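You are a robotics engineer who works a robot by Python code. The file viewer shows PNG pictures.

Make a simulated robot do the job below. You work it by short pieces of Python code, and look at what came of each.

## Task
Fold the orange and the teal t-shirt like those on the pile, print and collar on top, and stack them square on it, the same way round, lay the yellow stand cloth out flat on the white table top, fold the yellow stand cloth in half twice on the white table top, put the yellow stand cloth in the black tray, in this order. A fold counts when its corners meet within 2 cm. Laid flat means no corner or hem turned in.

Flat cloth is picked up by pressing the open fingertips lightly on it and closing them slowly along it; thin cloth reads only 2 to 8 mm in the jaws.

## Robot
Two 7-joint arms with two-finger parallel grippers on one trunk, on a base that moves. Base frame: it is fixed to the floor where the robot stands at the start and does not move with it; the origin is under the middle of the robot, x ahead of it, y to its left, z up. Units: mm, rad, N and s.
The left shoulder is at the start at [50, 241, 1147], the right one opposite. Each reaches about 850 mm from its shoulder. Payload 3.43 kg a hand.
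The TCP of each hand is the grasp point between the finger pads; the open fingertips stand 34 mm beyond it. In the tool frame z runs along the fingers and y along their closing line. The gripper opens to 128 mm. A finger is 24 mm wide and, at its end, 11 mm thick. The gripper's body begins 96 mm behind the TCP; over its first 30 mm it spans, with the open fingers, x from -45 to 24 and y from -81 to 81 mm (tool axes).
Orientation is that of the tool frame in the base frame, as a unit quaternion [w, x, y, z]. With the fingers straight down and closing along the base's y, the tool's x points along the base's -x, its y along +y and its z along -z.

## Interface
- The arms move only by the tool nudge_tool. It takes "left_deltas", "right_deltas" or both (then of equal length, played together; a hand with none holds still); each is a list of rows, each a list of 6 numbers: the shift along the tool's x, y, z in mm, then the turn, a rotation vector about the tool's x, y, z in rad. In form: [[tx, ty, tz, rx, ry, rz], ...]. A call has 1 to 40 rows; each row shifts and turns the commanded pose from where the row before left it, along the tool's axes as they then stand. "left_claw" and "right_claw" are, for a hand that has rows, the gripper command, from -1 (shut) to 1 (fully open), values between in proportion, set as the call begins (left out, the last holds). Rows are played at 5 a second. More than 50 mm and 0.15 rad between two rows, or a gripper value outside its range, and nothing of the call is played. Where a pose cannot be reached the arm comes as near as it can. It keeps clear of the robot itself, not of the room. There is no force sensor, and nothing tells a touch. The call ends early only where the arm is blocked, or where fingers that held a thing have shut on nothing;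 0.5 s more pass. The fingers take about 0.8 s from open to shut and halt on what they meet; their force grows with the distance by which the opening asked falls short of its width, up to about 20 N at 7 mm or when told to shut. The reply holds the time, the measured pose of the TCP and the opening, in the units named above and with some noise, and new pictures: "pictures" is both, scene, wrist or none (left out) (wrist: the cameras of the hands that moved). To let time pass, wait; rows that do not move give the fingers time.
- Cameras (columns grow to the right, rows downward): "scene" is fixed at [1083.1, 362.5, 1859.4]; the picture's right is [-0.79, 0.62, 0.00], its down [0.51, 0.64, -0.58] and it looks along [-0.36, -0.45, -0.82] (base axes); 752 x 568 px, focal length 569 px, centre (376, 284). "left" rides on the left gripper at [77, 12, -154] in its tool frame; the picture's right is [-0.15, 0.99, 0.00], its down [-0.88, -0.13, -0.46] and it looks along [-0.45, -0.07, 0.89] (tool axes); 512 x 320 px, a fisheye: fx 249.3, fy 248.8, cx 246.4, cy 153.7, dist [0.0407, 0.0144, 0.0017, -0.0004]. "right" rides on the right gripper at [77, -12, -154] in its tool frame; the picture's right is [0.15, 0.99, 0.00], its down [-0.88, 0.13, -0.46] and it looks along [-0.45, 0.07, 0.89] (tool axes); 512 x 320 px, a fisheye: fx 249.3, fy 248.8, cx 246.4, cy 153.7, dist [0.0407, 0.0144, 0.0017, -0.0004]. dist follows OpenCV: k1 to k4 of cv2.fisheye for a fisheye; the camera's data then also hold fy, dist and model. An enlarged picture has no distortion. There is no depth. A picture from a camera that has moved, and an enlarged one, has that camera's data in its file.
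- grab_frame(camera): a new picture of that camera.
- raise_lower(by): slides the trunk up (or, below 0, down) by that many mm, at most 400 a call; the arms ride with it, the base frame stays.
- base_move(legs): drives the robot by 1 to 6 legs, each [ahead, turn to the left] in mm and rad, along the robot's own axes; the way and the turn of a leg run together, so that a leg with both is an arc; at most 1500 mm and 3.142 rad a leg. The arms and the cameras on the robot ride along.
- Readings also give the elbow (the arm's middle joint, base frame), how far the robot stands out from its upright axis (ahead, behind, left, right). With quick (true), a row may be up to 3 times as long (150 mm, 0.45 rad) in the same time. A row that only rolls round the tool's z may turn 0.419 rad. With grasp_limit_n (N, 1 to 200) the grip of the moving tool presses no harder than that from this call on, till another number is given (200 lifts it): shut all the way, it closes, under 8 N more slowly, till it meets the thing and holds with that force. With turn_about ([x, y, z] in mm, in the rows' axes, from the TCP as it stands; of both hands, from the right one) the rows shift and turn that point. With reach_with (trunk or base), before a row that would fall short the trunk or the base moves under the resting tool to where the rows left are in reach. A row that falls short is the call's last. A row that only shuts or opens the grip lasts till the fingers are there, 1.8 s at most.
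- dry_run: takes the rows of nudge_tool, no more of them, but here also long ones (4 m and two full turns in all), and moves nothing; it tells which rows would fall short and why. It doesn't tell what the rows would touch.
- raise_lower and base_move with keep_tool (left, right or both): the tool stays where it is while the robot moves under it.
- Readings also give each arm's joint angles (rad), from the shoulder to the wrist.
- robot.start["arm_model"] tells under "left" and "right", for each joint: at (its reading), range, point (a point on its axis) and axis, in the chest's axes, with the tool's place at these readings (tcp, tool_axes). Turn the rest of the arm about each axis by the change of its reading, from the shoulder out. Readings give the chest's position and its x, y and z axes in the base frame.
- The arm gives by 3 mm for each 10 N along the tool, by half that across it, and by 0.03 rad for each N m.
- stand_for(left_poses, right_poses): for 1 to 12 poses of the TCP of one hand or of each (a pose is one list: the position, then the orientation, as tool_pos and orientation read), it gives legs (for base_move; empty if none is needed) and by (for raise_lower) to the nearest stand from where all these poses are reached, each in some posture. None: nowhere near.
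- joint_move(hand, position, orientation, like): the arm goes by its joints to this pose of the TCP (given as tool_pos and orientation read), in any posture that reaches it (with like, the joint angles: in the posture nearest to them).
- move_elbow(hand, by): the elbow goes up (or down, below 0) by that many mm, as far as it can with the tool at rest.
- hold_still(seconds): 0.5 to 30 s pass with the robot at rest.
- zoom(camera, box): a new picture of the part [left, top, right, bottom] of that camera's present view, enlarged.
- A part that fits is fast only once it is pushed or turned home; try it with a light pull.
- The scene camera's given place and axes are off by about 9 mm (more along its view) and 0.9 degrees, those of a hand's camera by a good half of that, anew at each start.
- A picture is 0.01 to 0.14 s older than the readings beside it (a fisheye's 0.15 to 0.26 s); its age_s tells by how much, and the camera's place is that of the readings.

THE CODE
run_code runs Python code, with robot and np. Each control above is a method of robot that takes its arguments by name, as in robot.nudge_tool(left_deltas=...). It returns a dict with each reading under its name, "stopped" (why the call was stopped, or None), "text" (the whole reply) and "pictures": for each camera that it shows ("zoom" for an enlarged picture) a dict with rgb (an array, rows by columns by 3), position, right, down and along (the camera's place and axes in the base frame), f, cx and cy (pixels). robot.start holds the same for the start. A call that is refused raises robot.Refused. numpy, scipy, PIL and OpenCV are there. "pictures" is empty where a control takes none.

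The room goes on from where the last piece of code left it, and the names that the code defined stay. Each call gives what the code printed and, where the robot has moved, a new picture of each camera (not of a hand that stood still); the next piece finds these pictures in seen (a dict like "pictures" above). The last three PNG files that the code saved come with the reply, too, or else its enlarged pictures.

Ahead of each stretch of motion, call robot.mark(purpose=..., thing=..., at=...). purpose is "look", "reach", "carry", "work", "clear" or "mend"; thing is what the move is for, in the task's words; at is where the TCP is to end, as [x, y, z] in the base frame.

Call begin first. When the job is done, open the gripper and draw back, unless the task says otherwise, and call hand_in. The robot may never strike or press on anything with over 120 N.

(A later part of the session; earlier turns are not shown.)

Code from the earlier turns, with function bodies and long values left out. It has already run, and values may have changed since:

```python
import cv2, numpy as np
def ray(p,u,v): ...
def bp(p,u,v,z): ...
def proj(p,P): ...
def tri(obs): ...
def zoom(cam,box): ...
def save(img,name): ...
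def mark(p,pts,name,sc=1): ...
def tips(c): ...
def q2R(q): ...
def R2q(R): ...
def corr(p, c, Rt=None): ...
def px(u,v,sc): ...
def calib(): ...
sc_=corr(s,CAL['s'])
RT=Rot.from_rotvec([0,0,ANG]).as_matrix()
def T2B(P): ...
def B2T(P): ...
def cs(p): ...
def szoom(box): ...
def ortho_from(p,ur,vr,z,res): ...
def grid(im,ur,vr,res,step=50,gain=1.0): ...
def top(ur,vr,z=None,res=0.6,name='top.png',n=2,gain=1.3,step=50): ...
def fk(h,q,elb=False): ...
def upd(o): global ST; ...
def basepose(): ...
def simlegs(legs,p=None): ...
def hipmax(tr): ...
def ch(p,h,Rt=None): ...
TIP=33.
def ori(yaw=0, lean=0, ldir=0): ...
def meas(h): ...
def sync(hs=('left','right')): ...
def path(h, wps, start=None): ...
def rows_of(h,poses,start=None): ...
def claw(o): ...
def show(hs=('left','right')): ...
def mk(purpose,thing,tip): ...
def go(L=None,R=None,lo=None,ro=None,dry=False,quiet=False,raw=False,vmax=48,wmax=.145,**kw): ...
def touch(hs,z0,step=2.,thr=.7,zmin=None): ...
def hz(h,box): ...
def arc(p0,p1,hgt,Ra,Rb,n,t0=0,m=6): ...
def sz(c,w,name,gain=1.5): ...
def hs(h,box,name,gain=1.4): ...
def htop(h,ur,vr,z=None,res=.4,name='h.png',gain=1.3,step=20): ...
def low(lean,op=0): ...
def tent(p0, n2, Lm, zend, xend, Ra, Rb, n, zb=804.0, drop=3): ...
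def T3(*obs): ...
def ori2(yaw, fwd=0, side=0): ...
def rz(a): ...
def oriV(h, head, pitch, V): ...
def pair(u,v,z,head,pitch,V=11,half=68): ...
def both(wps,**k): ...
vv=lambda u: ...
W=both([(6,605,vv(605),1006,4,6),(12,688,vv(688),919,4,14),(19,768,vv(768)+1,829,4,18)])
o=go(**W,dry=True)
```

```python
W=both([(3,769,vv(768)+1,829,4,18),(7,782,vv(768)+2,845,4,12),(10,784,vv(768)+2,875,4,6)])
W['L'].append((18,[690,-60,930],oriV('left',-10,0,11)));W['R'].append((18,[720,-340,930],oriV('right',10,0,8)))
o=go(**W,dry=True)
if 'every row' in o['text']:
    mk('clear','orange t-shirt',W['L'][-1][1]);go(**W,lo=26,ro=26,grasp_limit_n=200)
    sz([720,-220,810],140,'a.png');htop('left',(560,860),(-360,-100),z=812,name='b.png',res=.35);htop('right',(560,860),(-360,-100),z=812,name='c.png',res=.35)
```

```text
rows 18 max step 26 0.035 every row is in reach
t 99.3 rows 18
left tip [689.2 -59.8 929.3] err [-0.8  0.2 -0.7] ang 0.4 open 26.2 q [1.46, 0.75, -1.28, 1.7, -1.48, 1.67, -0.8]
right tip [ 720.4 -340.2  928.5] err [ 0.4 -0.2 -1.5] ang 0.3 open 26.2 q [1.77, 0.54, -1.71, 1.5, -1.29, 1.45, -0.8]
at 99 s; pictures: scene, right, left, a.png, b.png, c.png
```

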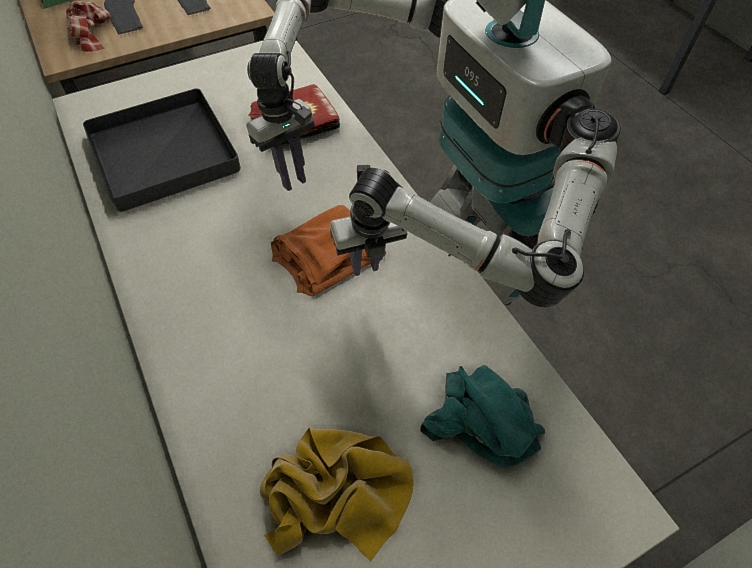

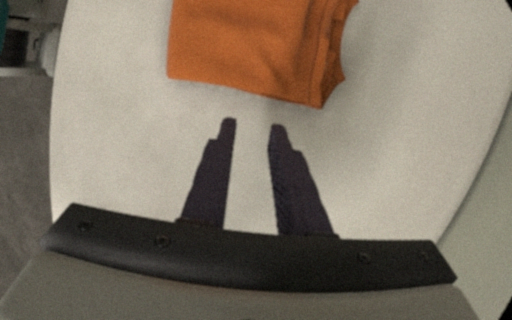

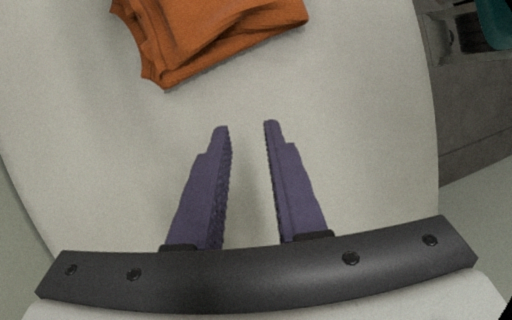

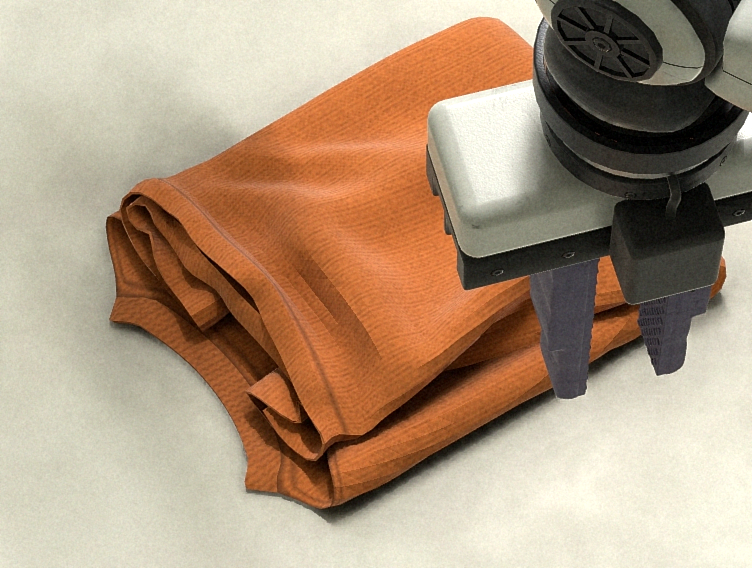

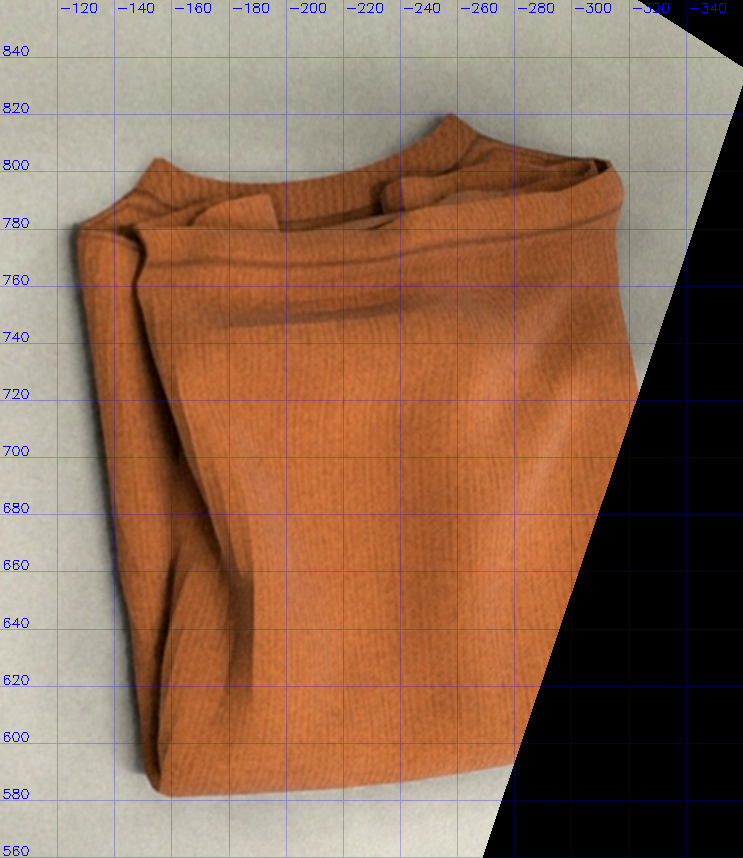

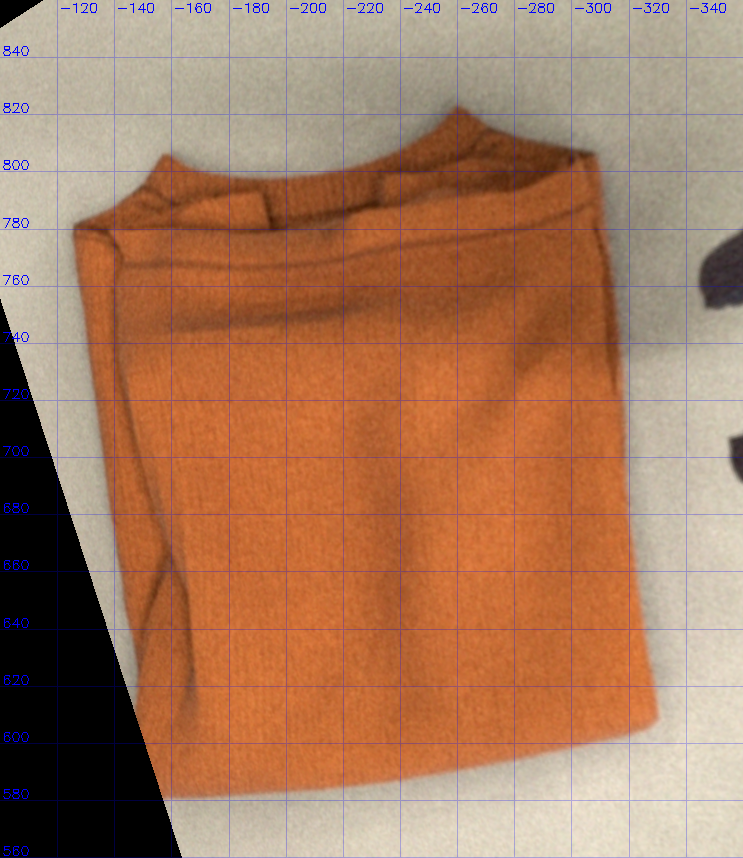

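```python
sync()
c0=np.array([698,-232.])
Lw=[(12,[640,60,960],oriV('left',-10,-10,8))]
Rw=[(4,[712,-315,925],ori(-55,5,-90)),(12,[*c0,870],ori(8.5)),(17,[*c0,809],None)]
dry=[(t,p,Q) for t,p,Q in Rw]+[(25,[650,-250,809],ori(-60)),(33,[590,-280,809],ori(-125)),(41,[540,-300,809],ori(-180)),(46,[481,-300,809],None)]
o=go(L=Lw,R=dry,dry=True)
if 'every row' in o['text']:
    mk('reach','orange t-shirt',[*c0,809]);go(L=Lw,R=Rw,ro=112)
    sz([720,-220,810],140,'a.png');
```

```text
rows 49 max step 16 0.142 every row is in reach
t 103.0 rows 17
left tip [639.6  59.7 960.4] err [-0.4 -0.3  0.4] ang 0.2 open 26.2 q [1.45, 1.23, -1.16, 2.04, -1.47, 1.63, -0.94]
right tip [ 698.1 -231.1  811.7] err [0.1 0.9 2.7] ang 0.2 open 111.5 q [1.57, 0.16, -1.78, 1.38, -1.53, 1.36, -2.08]
at 103 s; pictures: scene, right, left, a.png
```

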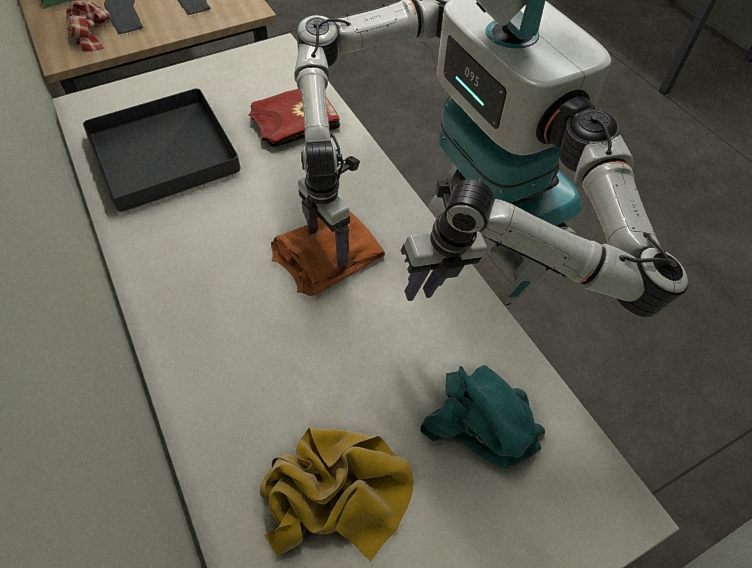

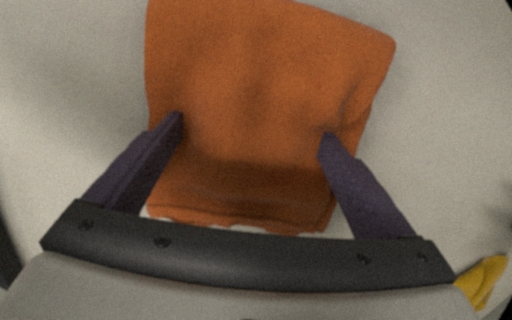

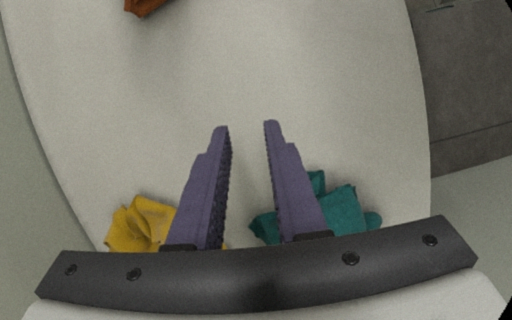

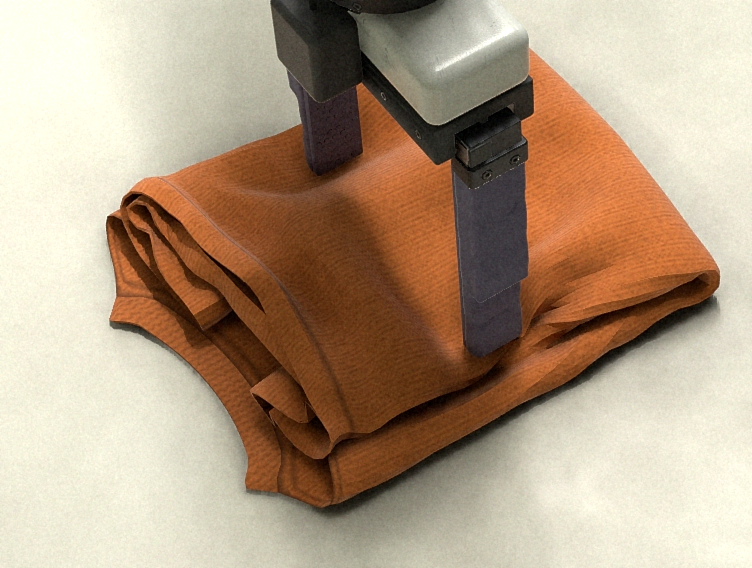

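```python
mk('work','orange t-shirt',[481,-300,811])
go(R=[(1,[*c0,809.8],None),(10,[665,-248,809.8],ori(-50))])
sz([680,-240,810],140,'a.png');
```

```text
t 105.7 rows 10
right tip [ 665.8 -247.2  812.1] err [0.8 0.8 2.3] ang 0.3 open 111.5 q [1.58, 0.25, -1.79, 1.57, -1.56, 1.35, -0.96]
at 106 s; pictures: scene, right, a.png
```

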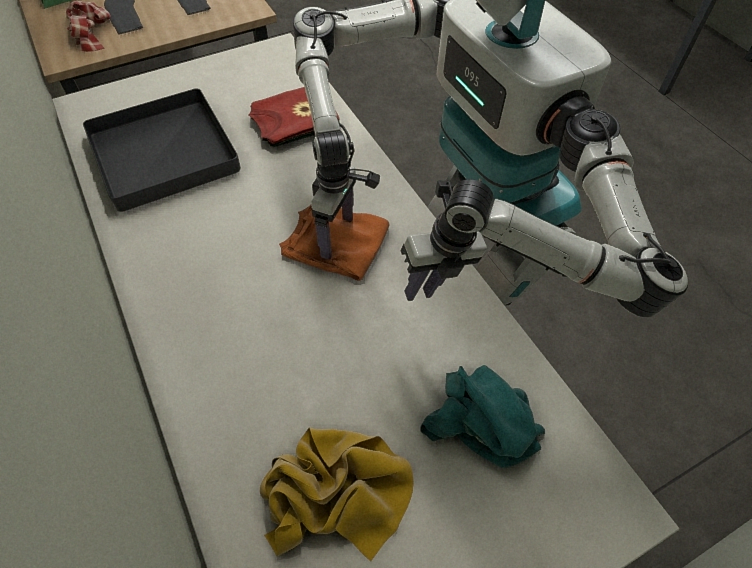

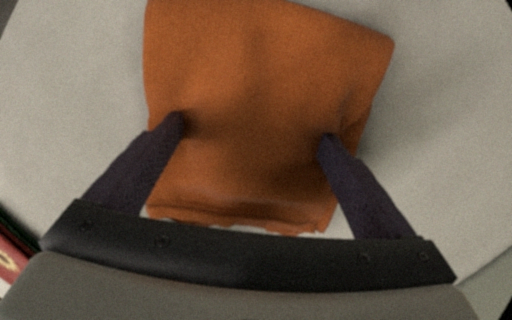

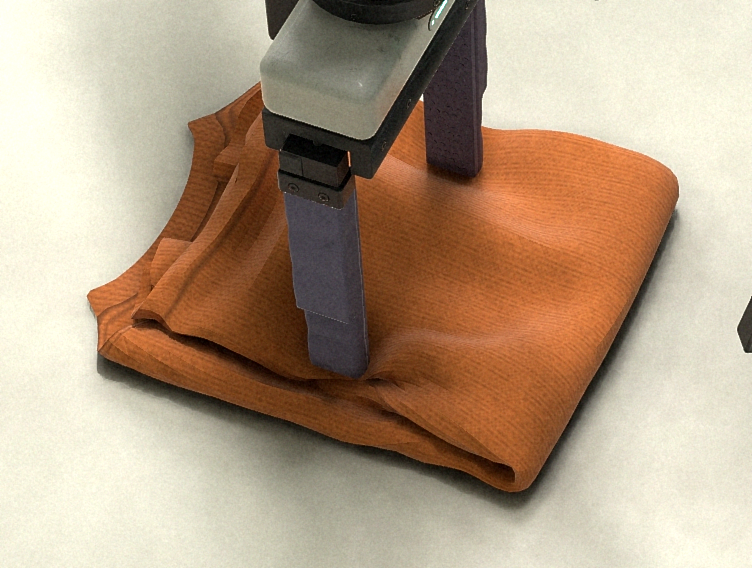

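```python
go(R=[(10,[605,-278,809.8],ori(-125)),(18,[535,-297,809.8],ori(-179)),(24,[482,-300,809.8],None)])
sz([480,-300,810],140,'a.png');htop('right',(340,620),(-420,-180),z=812,name='c.png',res=.35)
print(robot.stand_for(left_poses=[list(T2B(p-Q[:,2]*TIP))+R2q(RT@Q) for p,Q in[pair(414,-305,808,0,-80,V=15)[0],pair(360,-305,815,0,-80,V=15)[0]]],right_poses=[list(T2B(p-Q[:,2]*TIP))+R2q(RT@Q) for p,Q in[pair(414,-305,808,0,-80,V=15)[1],pair(360,-305,815,0,-80,V=15)[1]]]))
```

```text
t 110.7 rows 24
right tip [ 483.3 -299.3  811.6] err [1.3 0.7 1.8] ang 0.4 open 111.5 q [1.58, 0.44, -1.84, 2.32, -1.75, 1.37, 1.87]
{'stopped': None, 'text': 'legs: [[-300.0, 0.0]]\nby: 0.0', 'legs': [[-300.0, 0.0]], 'by': 0.0, 'pictures': {}}
at 111 s; pictures: scene, right, a.png, c.png
```

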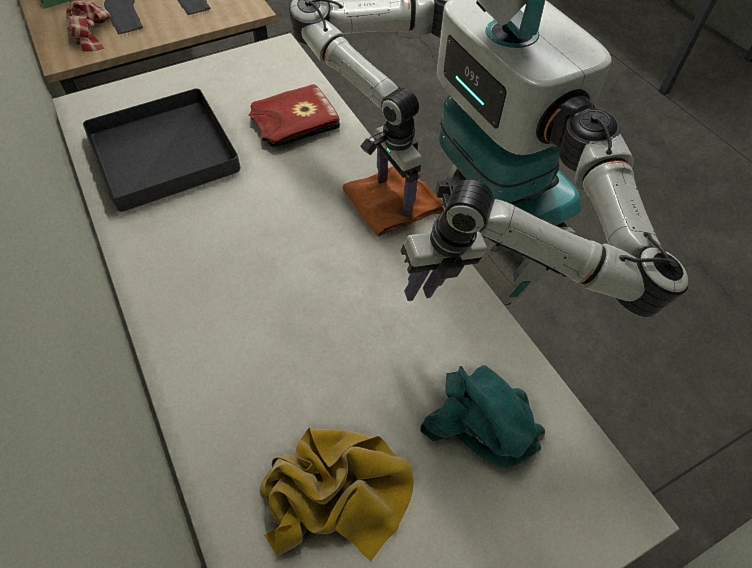

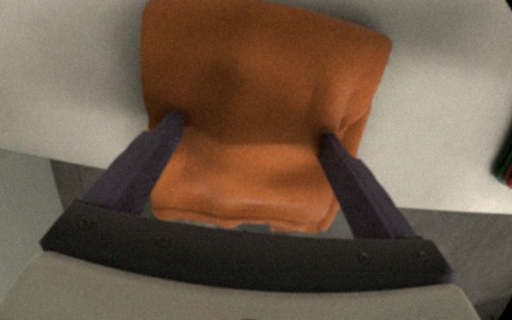

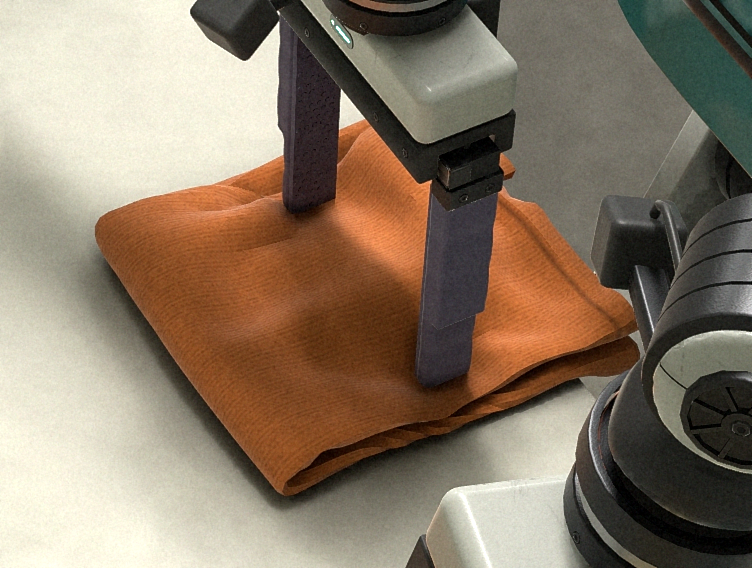

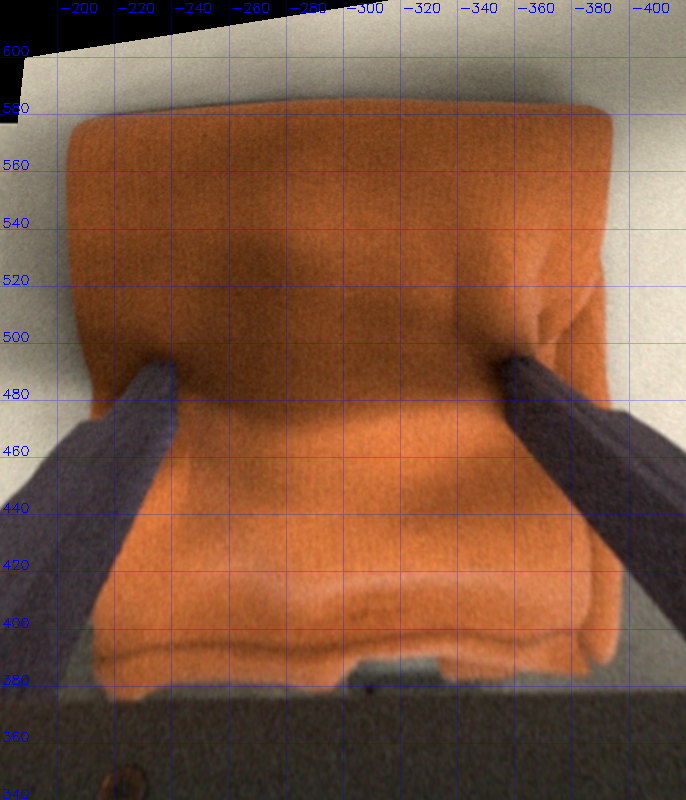

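```python
for uv in[(665,93),(750,60),(750,200),(750,400),(700,568),(752,535)]: print(uv,B2T(bp(sc_,*uv,0)))
g=cs(robot.grab_frame(camera='scene')['pictures']['scene'])
im,ok=ortho_from(g,(-1200,600),(-1800,600),0,2.5);save(grid(im,(-1200,600),(-1800,600),2.5,200,2),'a.png')
```

```text
(665, 93) [-1555.3  -965.9     0. ]
(750, 60) [-2200.3  -970.      0. ]
(750, 200) [-1337.9  -218.      0. ]
(750, 400) [-562.9  457.7    0. ]
(700, 568) [ -0.8 762.8   0. ]
(752, 535) [-211.9  771.4    0. ]
at 111 s; pictures: a.png
```

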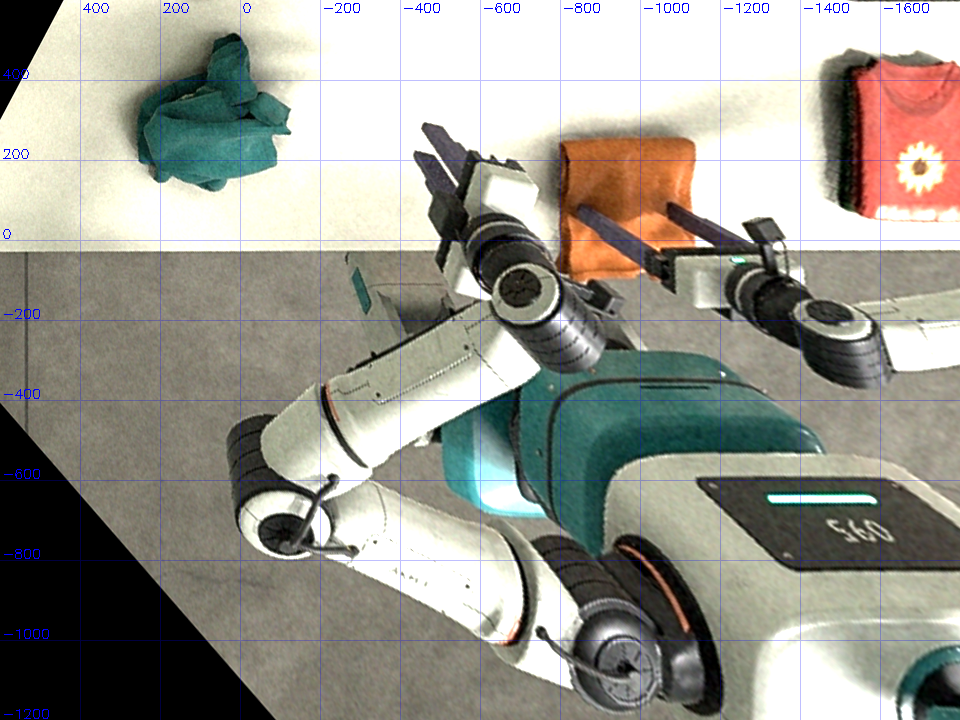

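```python
mk('clear','orange t-shirt',[600,-400,900])
go(R=[(4,[484,-301,855],None),(16,[610,-400,905],oriV('right',0,-10,10))],ro=64,quiet=True) if False else None
go(R=[(4,[484,-301,855],None),(16,[610,-400,905],oriV('right',0,-10,10))],quiet=True)
mk('reach','orange t-shirt',[414,-240,808])
o=upd(robot.base_move(legs=[[-340,0]]));sync();print(basepose());show()
W=both([(14,345,-302,815,0,-80),(20,414,-302,808,0,-80),(26,430,-302,880,0,-60),(34,450,-302,1040,0,-20)],V=15,half=64)
o=go(**W,dry=True)
```

```text
(np.float64(-125.22415003931125), np.float64(-223.74640164018743), np.float64(-0.0038368528876023544))
left tip [298.2  61.5 959.8] err [0. 0. 0.] ang 0.0 open 26.2 q [1.44, 1.24, -1.16, 2.05, -1.47, 1.62, -0.94]
right tip [ 268.7 -398.6  905. ] err [0. 0. 0.] ang 0.0 open 111.9 q [1.75, 1.02, -1.7, 2.25, -1.59, 1.31, -0.35]
rows 34 max step 36 0.088 left hand would fall short: row 6, 7, 8, 9, 10, 11, 12, 13, 14, 32, 33, 34 (row 6: joint 4 at its end (1 is at the shoulder); short by 17.0 mm and 0.052 rad; another posture of the arm reaches the last pose; with reach_with the robot looks for a place from which the rows are in reach)
right hand would fall short: row 5, 6, 7, 8, 9, 10, 11, 12, 13, 14, 31, 32, 33, 34 (row 5: joint 4 at its end (1 is at the shoulder); short by 8.0 mm and 0.087 rad; another posture of the arm reaches the last pose; with reach_with the robot looks for a place from which the rows are in reach)
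at 117 s; pictures: scene, right, left
```

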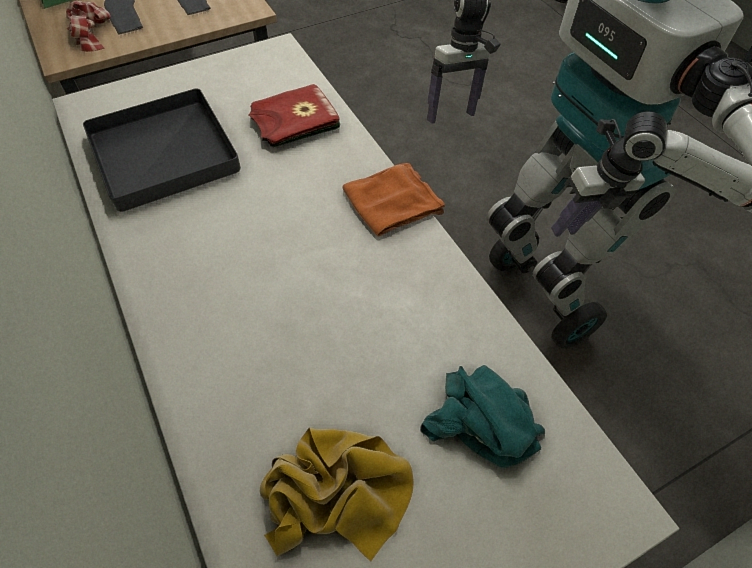

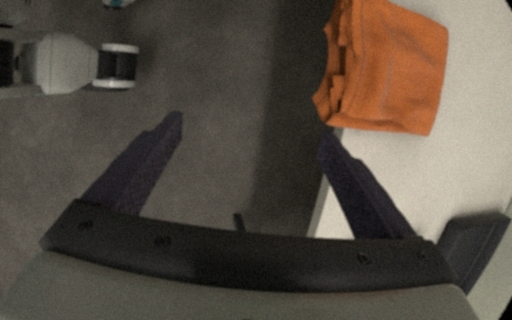

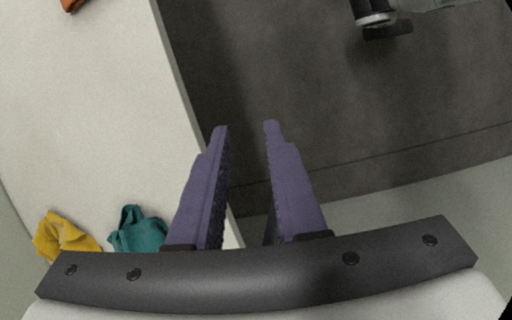

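```python
W=both([(10,322,-302,822,0,-30)],V=12,half=85)
W2=both([(18,340,-302,815,0,-80),(24,414,-302,808,0,-80),(30,430,-302,880,0,-60),(38,450,-302,1040,0,-20)],V=15,half=64)
W={k:W[k]+W2[k] for k in W}
o=go(**W,dry=True)
```

```text
rows 38 max step 45 0.109 left hand would fall short: row 16, 17, 18, 20, 22, 24 (row 16: joint 3, 5 at its end (1 is at the shoulder); short by 4.0 mm and 0.087 rad; another posture of the arm reaches the last pose; with reach_with the robot looks for a place from which the rows are in reach)
right hand would fall short: row 13, 14, 15, 16, 17, 18, 36, 37, 38 (row 13: joint 5 at its end (1 is at the shoulder); short by 4.0 mm and 0.105 rad; another posture of the arm reaches the last pose; with reach_with the robot looks for a place from which the rows are in reach)
at 117 s; pictures: scene
```

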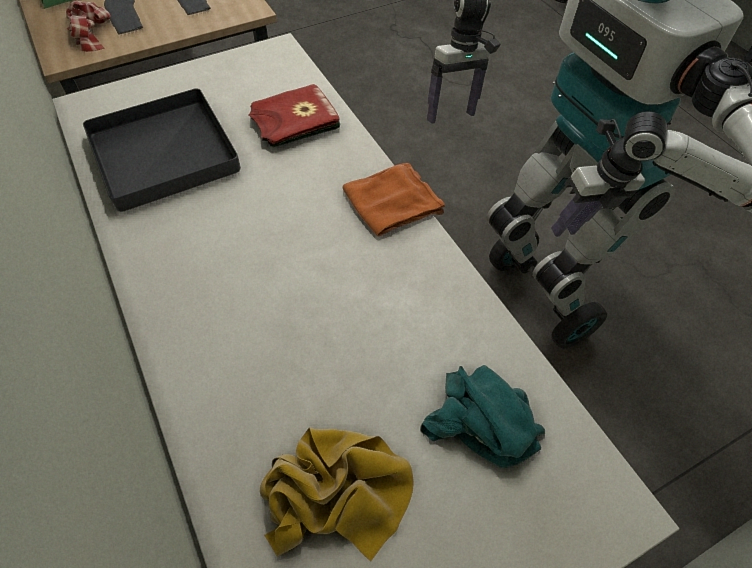

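```python
import re
def drysum(**W):
    import io,contextlib
    with contextlib.redirect_stdout(io.StringIO()): o=go(**W,dry=True)
    return re.sub(r'\(1 is at the shoulder\)|; another posture.*|; no clear.*|; with reach_with.*','',o['text']).replace('\n',' | ')
for V in(25,35,45):
  for pt in(-65,-75,-85):
    W=both([(10,325,-302,822,0,-30)],V=V*.8,half=85)
    W2=both([(18,350,-302,815,0,pt),(24,412,-302,808,0,pt),(30,430,-302,880,0,-60),(38,450,-302,1020,0,-35)],V=V,half=64)
    print(V,pt,drysum(**{k:W[k]+W2[k] for k in W}))
```

```text
25 -65 left hand would fall short: row 14, 15, 16, 17, 18 (row 14: joint 5 at its end ; short by 4.0 mm and 0.07 rad
25 -75 left hand would fall short: row 13, 14, 15, 16, 17, 18, 20, 22 (row 13: joint 5 at its end ; short by 3.0 mm and 0.07 rad
25 -85 left hand would fall short: row 13, 14, 15, 16, 17, 18, 20, 21, 22, 24, 37, 38 (row 13: joint 5 at its end ; short by 5.0 mm and 0.122 rad
35 -65 left hand would fall short: row 15, 16 (row 15: joint 5 at its end ; short by 3.0 mm and 0.07 rad
35 -75 left hand would fall short: row 14, 15, 16, 17, 18 (row 14: joint 5 at its end ; short by 4.0 mm and 0.087 rad
35 -85 left hand would fall short: row 13, 14, 15, 16, 17, 18, 38 (row 13: joint 5 at its end ; short by 5.0 mm and 0.122 rad
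45 -65 every row is in reach
45 -75 every row is in reach
45 -85 every row is in reach
at 117 s; pictures: scene
```

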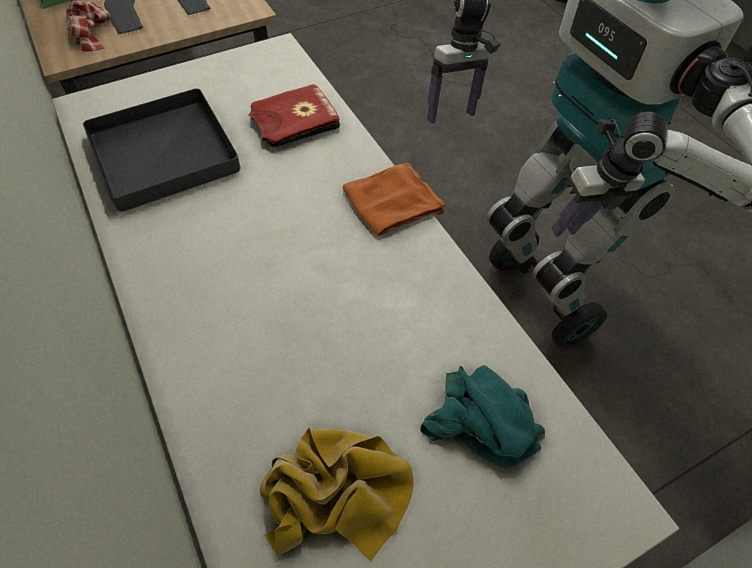

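```python
W=both([(10,325,-304,822,0,-30)],V=36,half=110)
W2=both([(18,352,-304,809,0,-80)],V=45,half=112)
W={k:W[k]+W2[k] for k in W}
print(drysum(**W))
go(**W,lo=60,ro=60)
pA=sz([420,-300,810],140,'a.png');pL=hs('left',[140,0,360,220],'b.png');pR=hs('right',[140,0,360,220],'c.png');
```

```text
every row is in reach
t 121.2 rows 18
left tip [ 350.8 -192.5  809.5] err [-1.2 -0.5  0.5] ang 0.2 open 60.2 q [0.04, 0.69, -0.75, 1.9, -2.88, -0.01, -1.2]
right tip [ 352.1 -416.   809.6] err [ 0.1 -0.   0.6] ang 0.2 open 60.5 q [0.53, 1.22, -1.4, 1.79, -2.25, -0.56, -1.4]
at 121 s; pictures: scene, right, left, a.png, b.png, c.png
```

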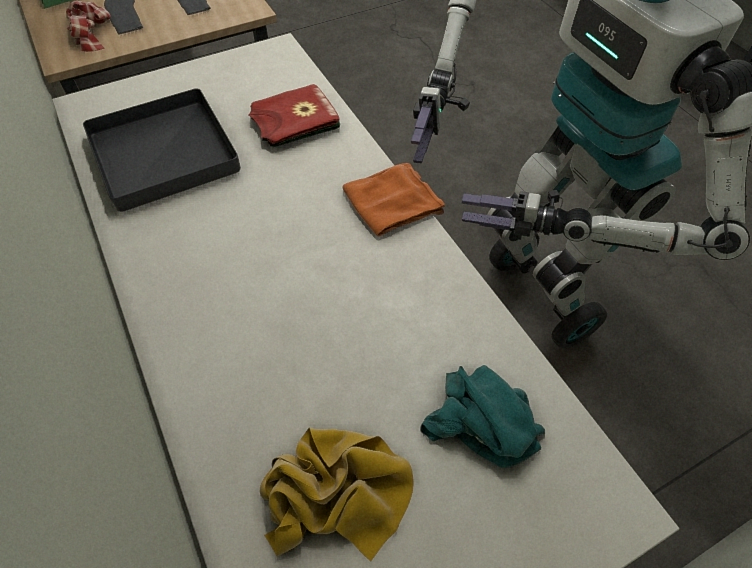

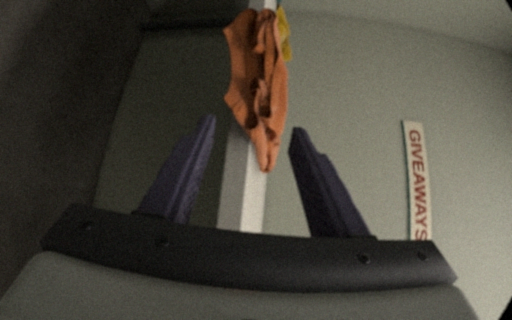

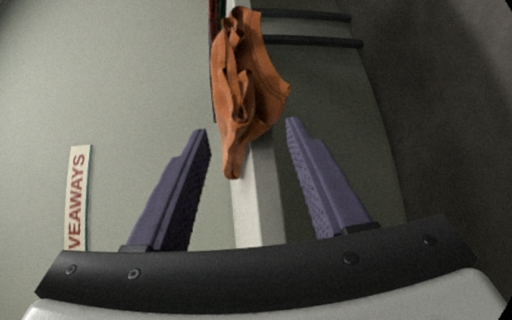

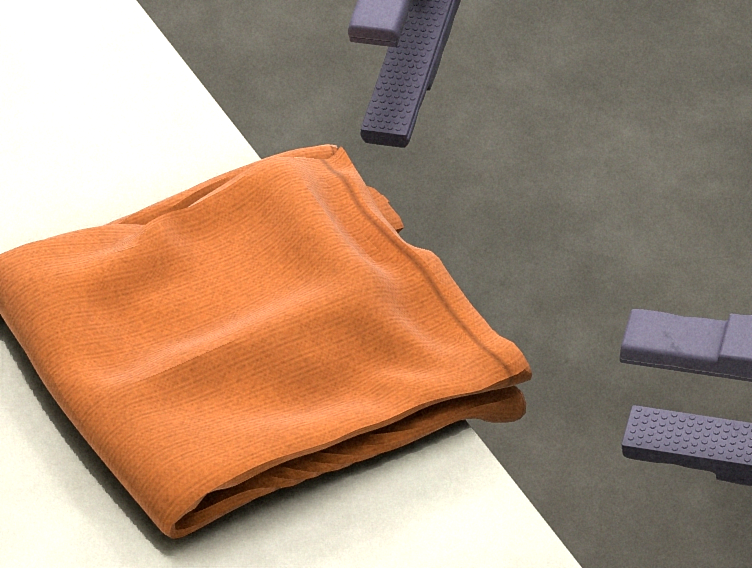

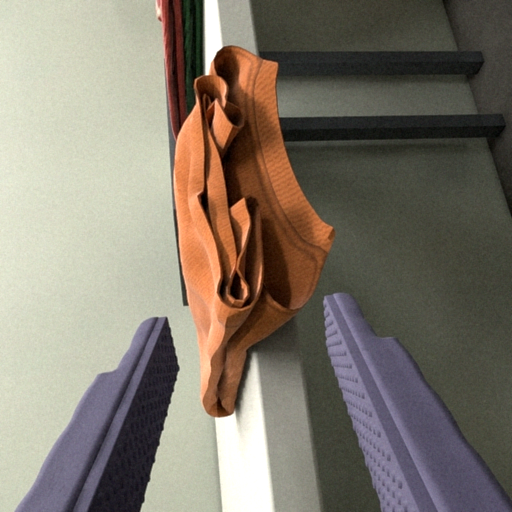

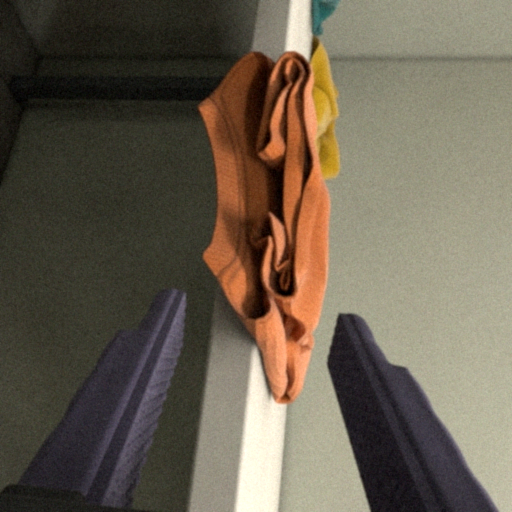

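```python
for n,a,b in[('collarL',(333,232),(200,106)),('collarR',(277,63),(205,257)),('shL',(298,311),(255,53)),('shR',(225,46),(255,318)),('hemL',(238,305),(292,53)),('hemR',(205,77),(283,297))]:
    print(n,T3((pL,*a),(pR,*b)))
print('shL',T3((pL,298,311),(pA,526,412)),'hemL',T3((pL,238,305),(pA,531,376)))
# table edge: top corner line seen by the scene camera at z 800.5
print(B2T(bp(pA,583,567,800.5)),B2T(bp(pA,137,0,800.5)))
```

```text
collarL (array([ 385.7, -261.5,  755.6]), [np.float64(2.3), np.float64(2.3)])
collarR (array([ 376.1, -368.7,  774.4]), [np.float64(2.7), np.float64(2.7)])
shL (array([ 386.5, -217.7,  782.1]), [np.float64(4.2), np.float64(4.2)])
shR (array([ 386.6, -395.7,  801.7]), [np.float64(2.6), np.float64(2.6)])
hemL (array([ 384. , -221.9,  808.3]), [np.float64(0.9), np.float64(0.9)])
hemR (array([ 393.8, -379.7,  814.6]), [np.float64(2.3), np.float64(2.3)])
shL (array([ 383.9, -218.6,  779.6]), [np.float64(2.1), np.float64(2.1)]) hemL (array([ 383.9, -220.9,  806.7]), [np.float64(1.2), np.float64(1.2)])
[ 421.2 -116.5  800.5] [ 422.5 -536.9  800.5]
at 121 s; pictures: none, as the robot has not moved
```

```python
sync()
W=both([(3,352,-306.5,807,0,-81)],V=45,half=114);W2=both([(9,407,-306.5,806,0,-83)],V=45,half=62)
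W={k:W[k]+W2[k] for k in W}
d=drysum(**W);print(d)
if 'every' in d:
    go(**W,lo=112,ro=90)
    pA=sz([420,-300,810],140,'a.png');pL=hs('left',[100,0,400,220],'b.png');pR=hs('right',[100,0,400,220],'c.png');
```

```text
every row is in reach
t 123.5 rows 9
left tip [ 406.8 -244.1  806.3] err [-0.2  0.4  0.3] ang 0.3 open 112.2 q [0.22, 0.49, -0.83, 1.67, -2.88, -0.02, -1.26]
right tip [ 407.3 -368.9  806.1] err [ 0.3 -0.4  0.1] ang 0.3 open 90.4 q [0.59, 1.01, -1.36, 1.65, -2.25, -0.48, -1.43]
at 123 s; pictures: scene, right, left, a.png, b.png, c.png
```

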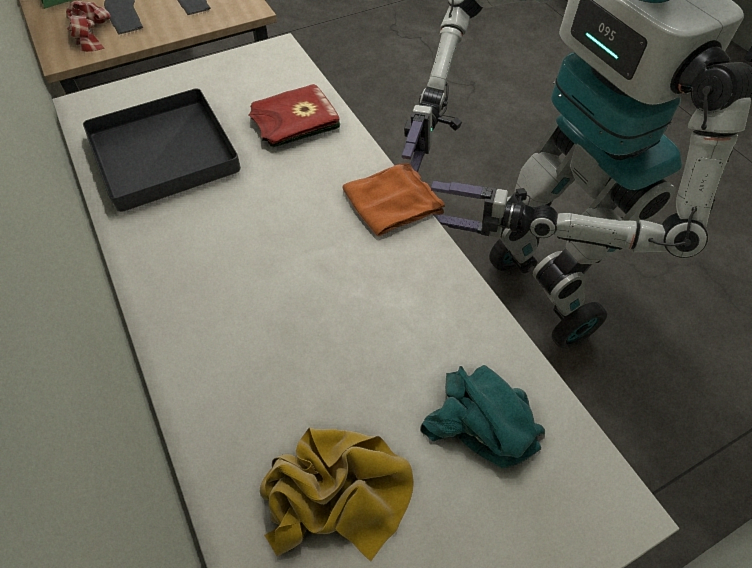

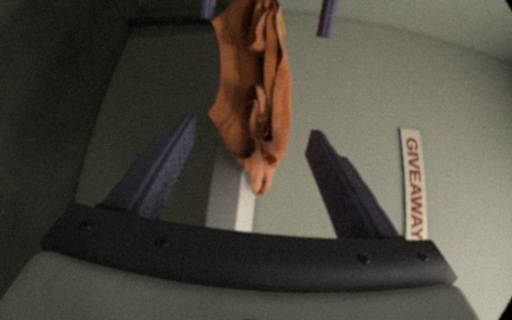

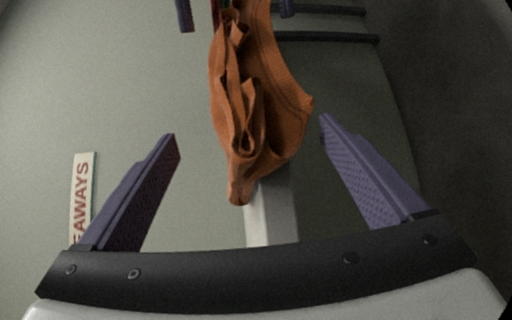

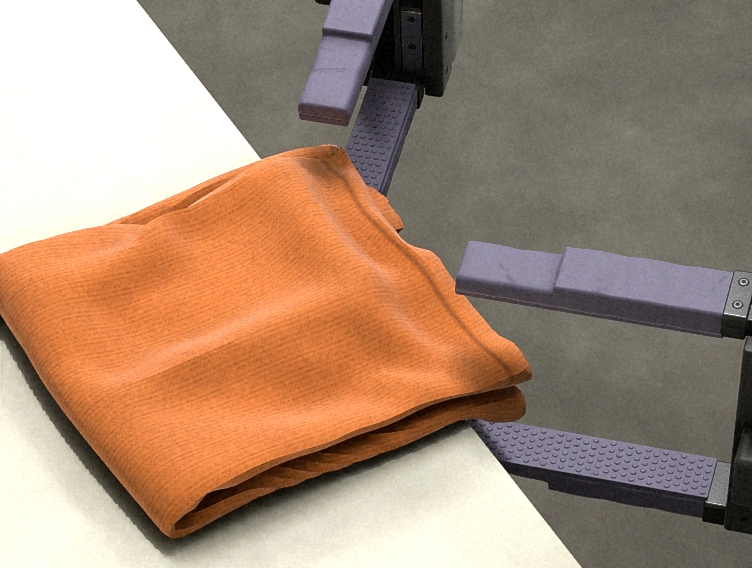

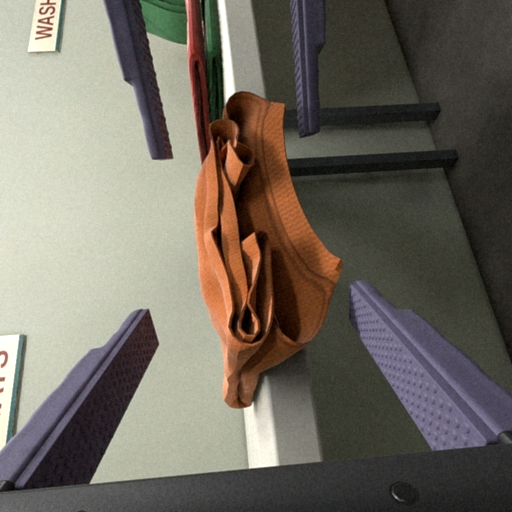

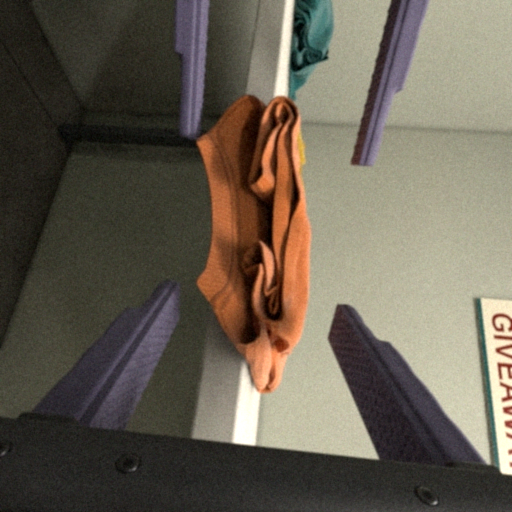

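```python
go(L=[(1,None,None)],R=[(1,None,None)],lo=0,ro=0,grasp_limit_n=10)
pA=sz([420,-300,810],140,'a.png');pL=hs('left',[160,20,340,200],'b.png');pR=hs('right',[160,20,340,200],'c.png');show()
```

```text
t 128.4 rows 1
left tip [ 406.8 -244.4  806.8] err [-0.2  0.1  0.8] ang 0.3 open 7.8 q [0.22, 0.49, -0.84, 1.68, -2.88, -0.02, -1.26]
right tip [ 406.7 -368.5  806.3] err [-0.3  0.   0.3] ang 0.1 open 6.5 q [0.59, 1.01, -1.36, 1.65, -2.25, -0.48, -1.43]
left tip [ 406.8 -244.4  806.8] err [-0.2  0.1  0.8] ang 0.3 open 7.8 q [0.22, 0.49, -0.84, 1.68, -2.88, -0.02, -1.26]
right tip [ 406.7 -368.5  806.3] err [-0.3  0.   0.3] ang 0.1 open 6.5 q [0.59, 1.01, -1.36, 1.65, -2.25, -0.48, -1.43]
at 129 s; pictures: scene, right, left, a.png, b.png, c.png
```

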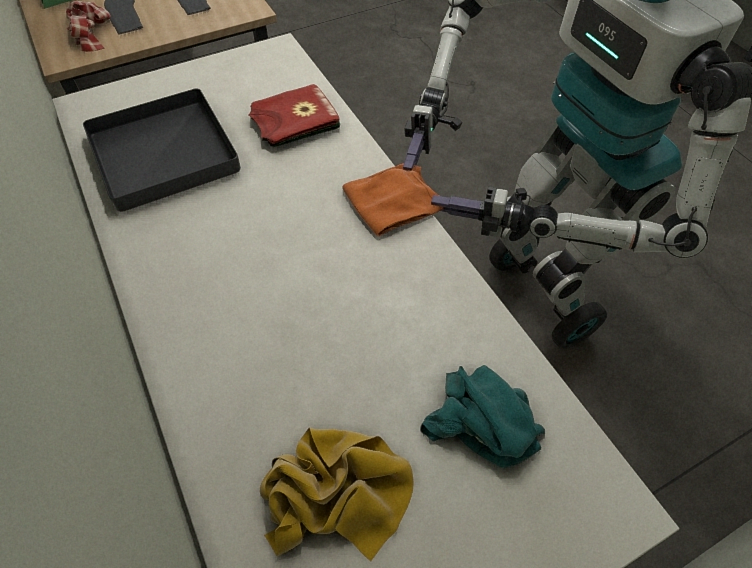

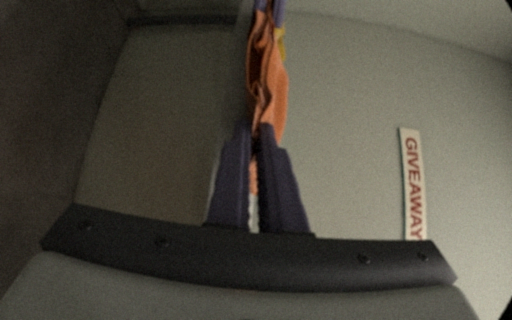

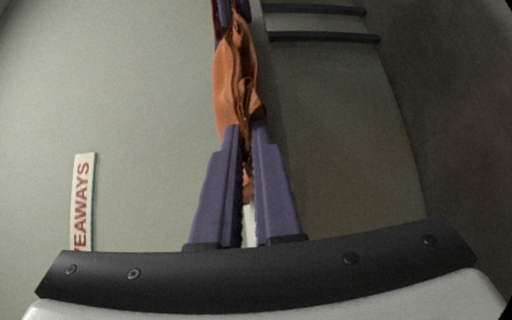

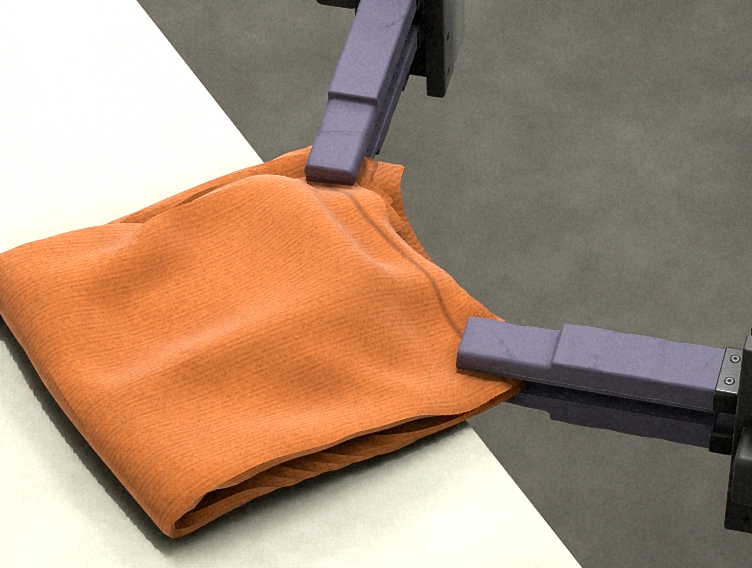

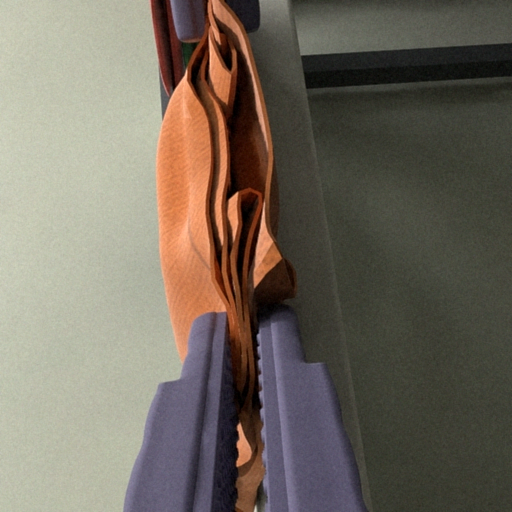

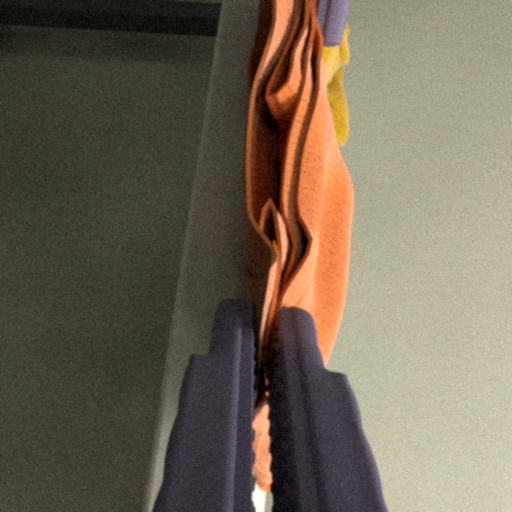

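```python
KV=dict(V=45,half=62)
W=both([(4,412,-306.5,840,0,-74),(11,438,-306.5,935,0,-48),(18,452,-300,1025,0,-22),(24,390,-275,1070,0,-8),(32,250,-226,1078,0,0)],**KV)
d=drysum(**W);print(d)
if 'every' in d:
    mk('carry','orange t-shirt',[690,-624,845]);go(**W,grasp_limit_n=15)
    sz([250,-226,1000],200,'a.png');
```

```text
right hand would fall short: row 13, 14, 15, 16, 17, 18, 19, 20, 21, 22, 23, 24 (row 13: joint 3, 5 at its end ; short by 13.0 mm and 0.052 rad
at 129 s; pictures: scene
```

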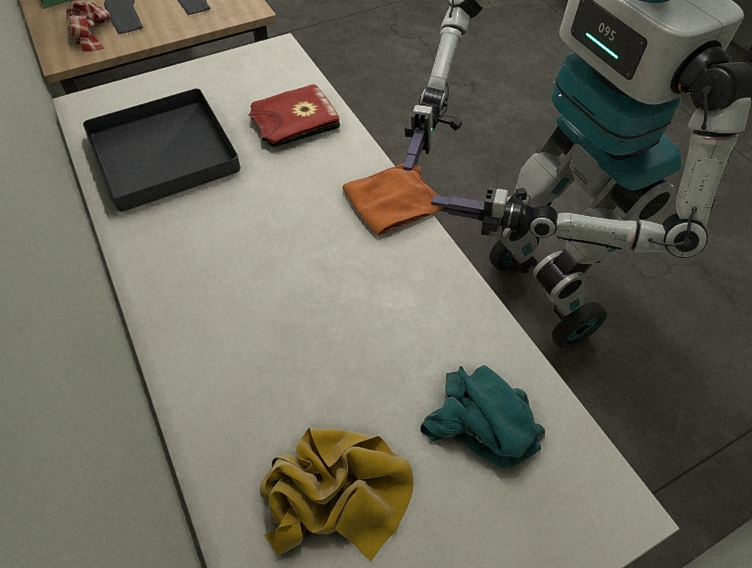

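```python
def liftW(v1,v2,hd,p1=-74,p2=-48):
    return both([(4,412,-306.5+(v1+306.5)*.3,840,hd*.4,p1),(11,438,v1,935,hd,p2),(18,448,v2,1025,hd*.6,-22),(24,390,(v2-226)/2,1070,0,-8),(32,250,-226,1078,0,0)],**KV)
for a in[(-260,-230,0),(-230,-226,0),(-306,-290,-12),(-270,-240,-10),(-230,-226,-10),(-270,-240,-20),(-230,-226,-10,-80,-65)]:
    print(a,drysum(**liftW(*a)))
```

```text
(-260, -230, 0) every row is in reach
(-230, -226, 0) every row is in reach
(-306, -290, -12) every row is in reach
(-270, -240, -10) every row is in reach
(-230, -226, -10) every row is in reach
(-270, -240, -20) every row is in reach
(-230, -226, -10, -80, -65) every row is in reach
at 129 s; pictures: scene
```

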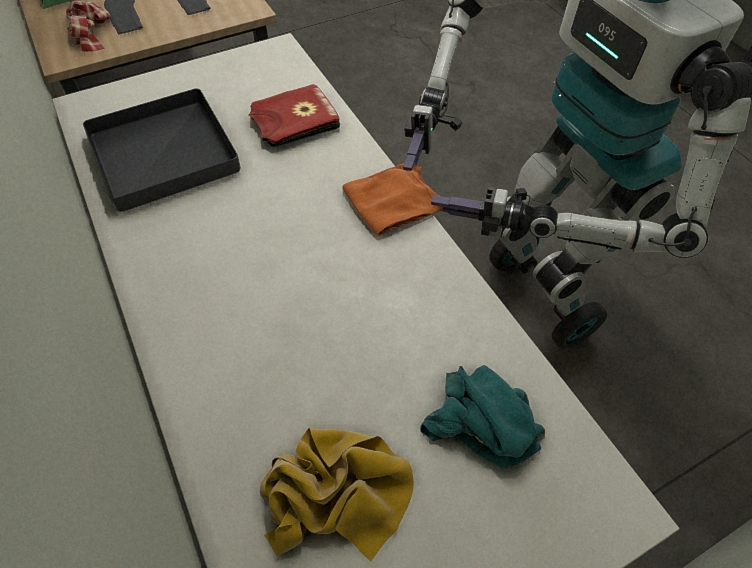

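```python
mk('carry','orange t-shirt',[690,-624,845]);go(**liftW(-270,-240,-10),grasp_limit_n=15)
sz([250,-226,1000],200,'a.png');
```

```text
t 135.5 rows 32
left tip [ 249.6 -162.5 1077.7] err [-0.4  1.5 -0.3] ang 0.4 open 7.1 q [1.47, 0.98, -1.03, 2.07, -1.06, 1.28, -0.43]
right tip [ 249.5 -286.9 1076.8] err [-0.5  1.1 -1.2] ang 0.3 open 5.8 q [1.04, 0.61, -0.41, 2.07, -1.35, 1.73, -0.26]
at 136 s; pictures: scene, right, left, a.png
```

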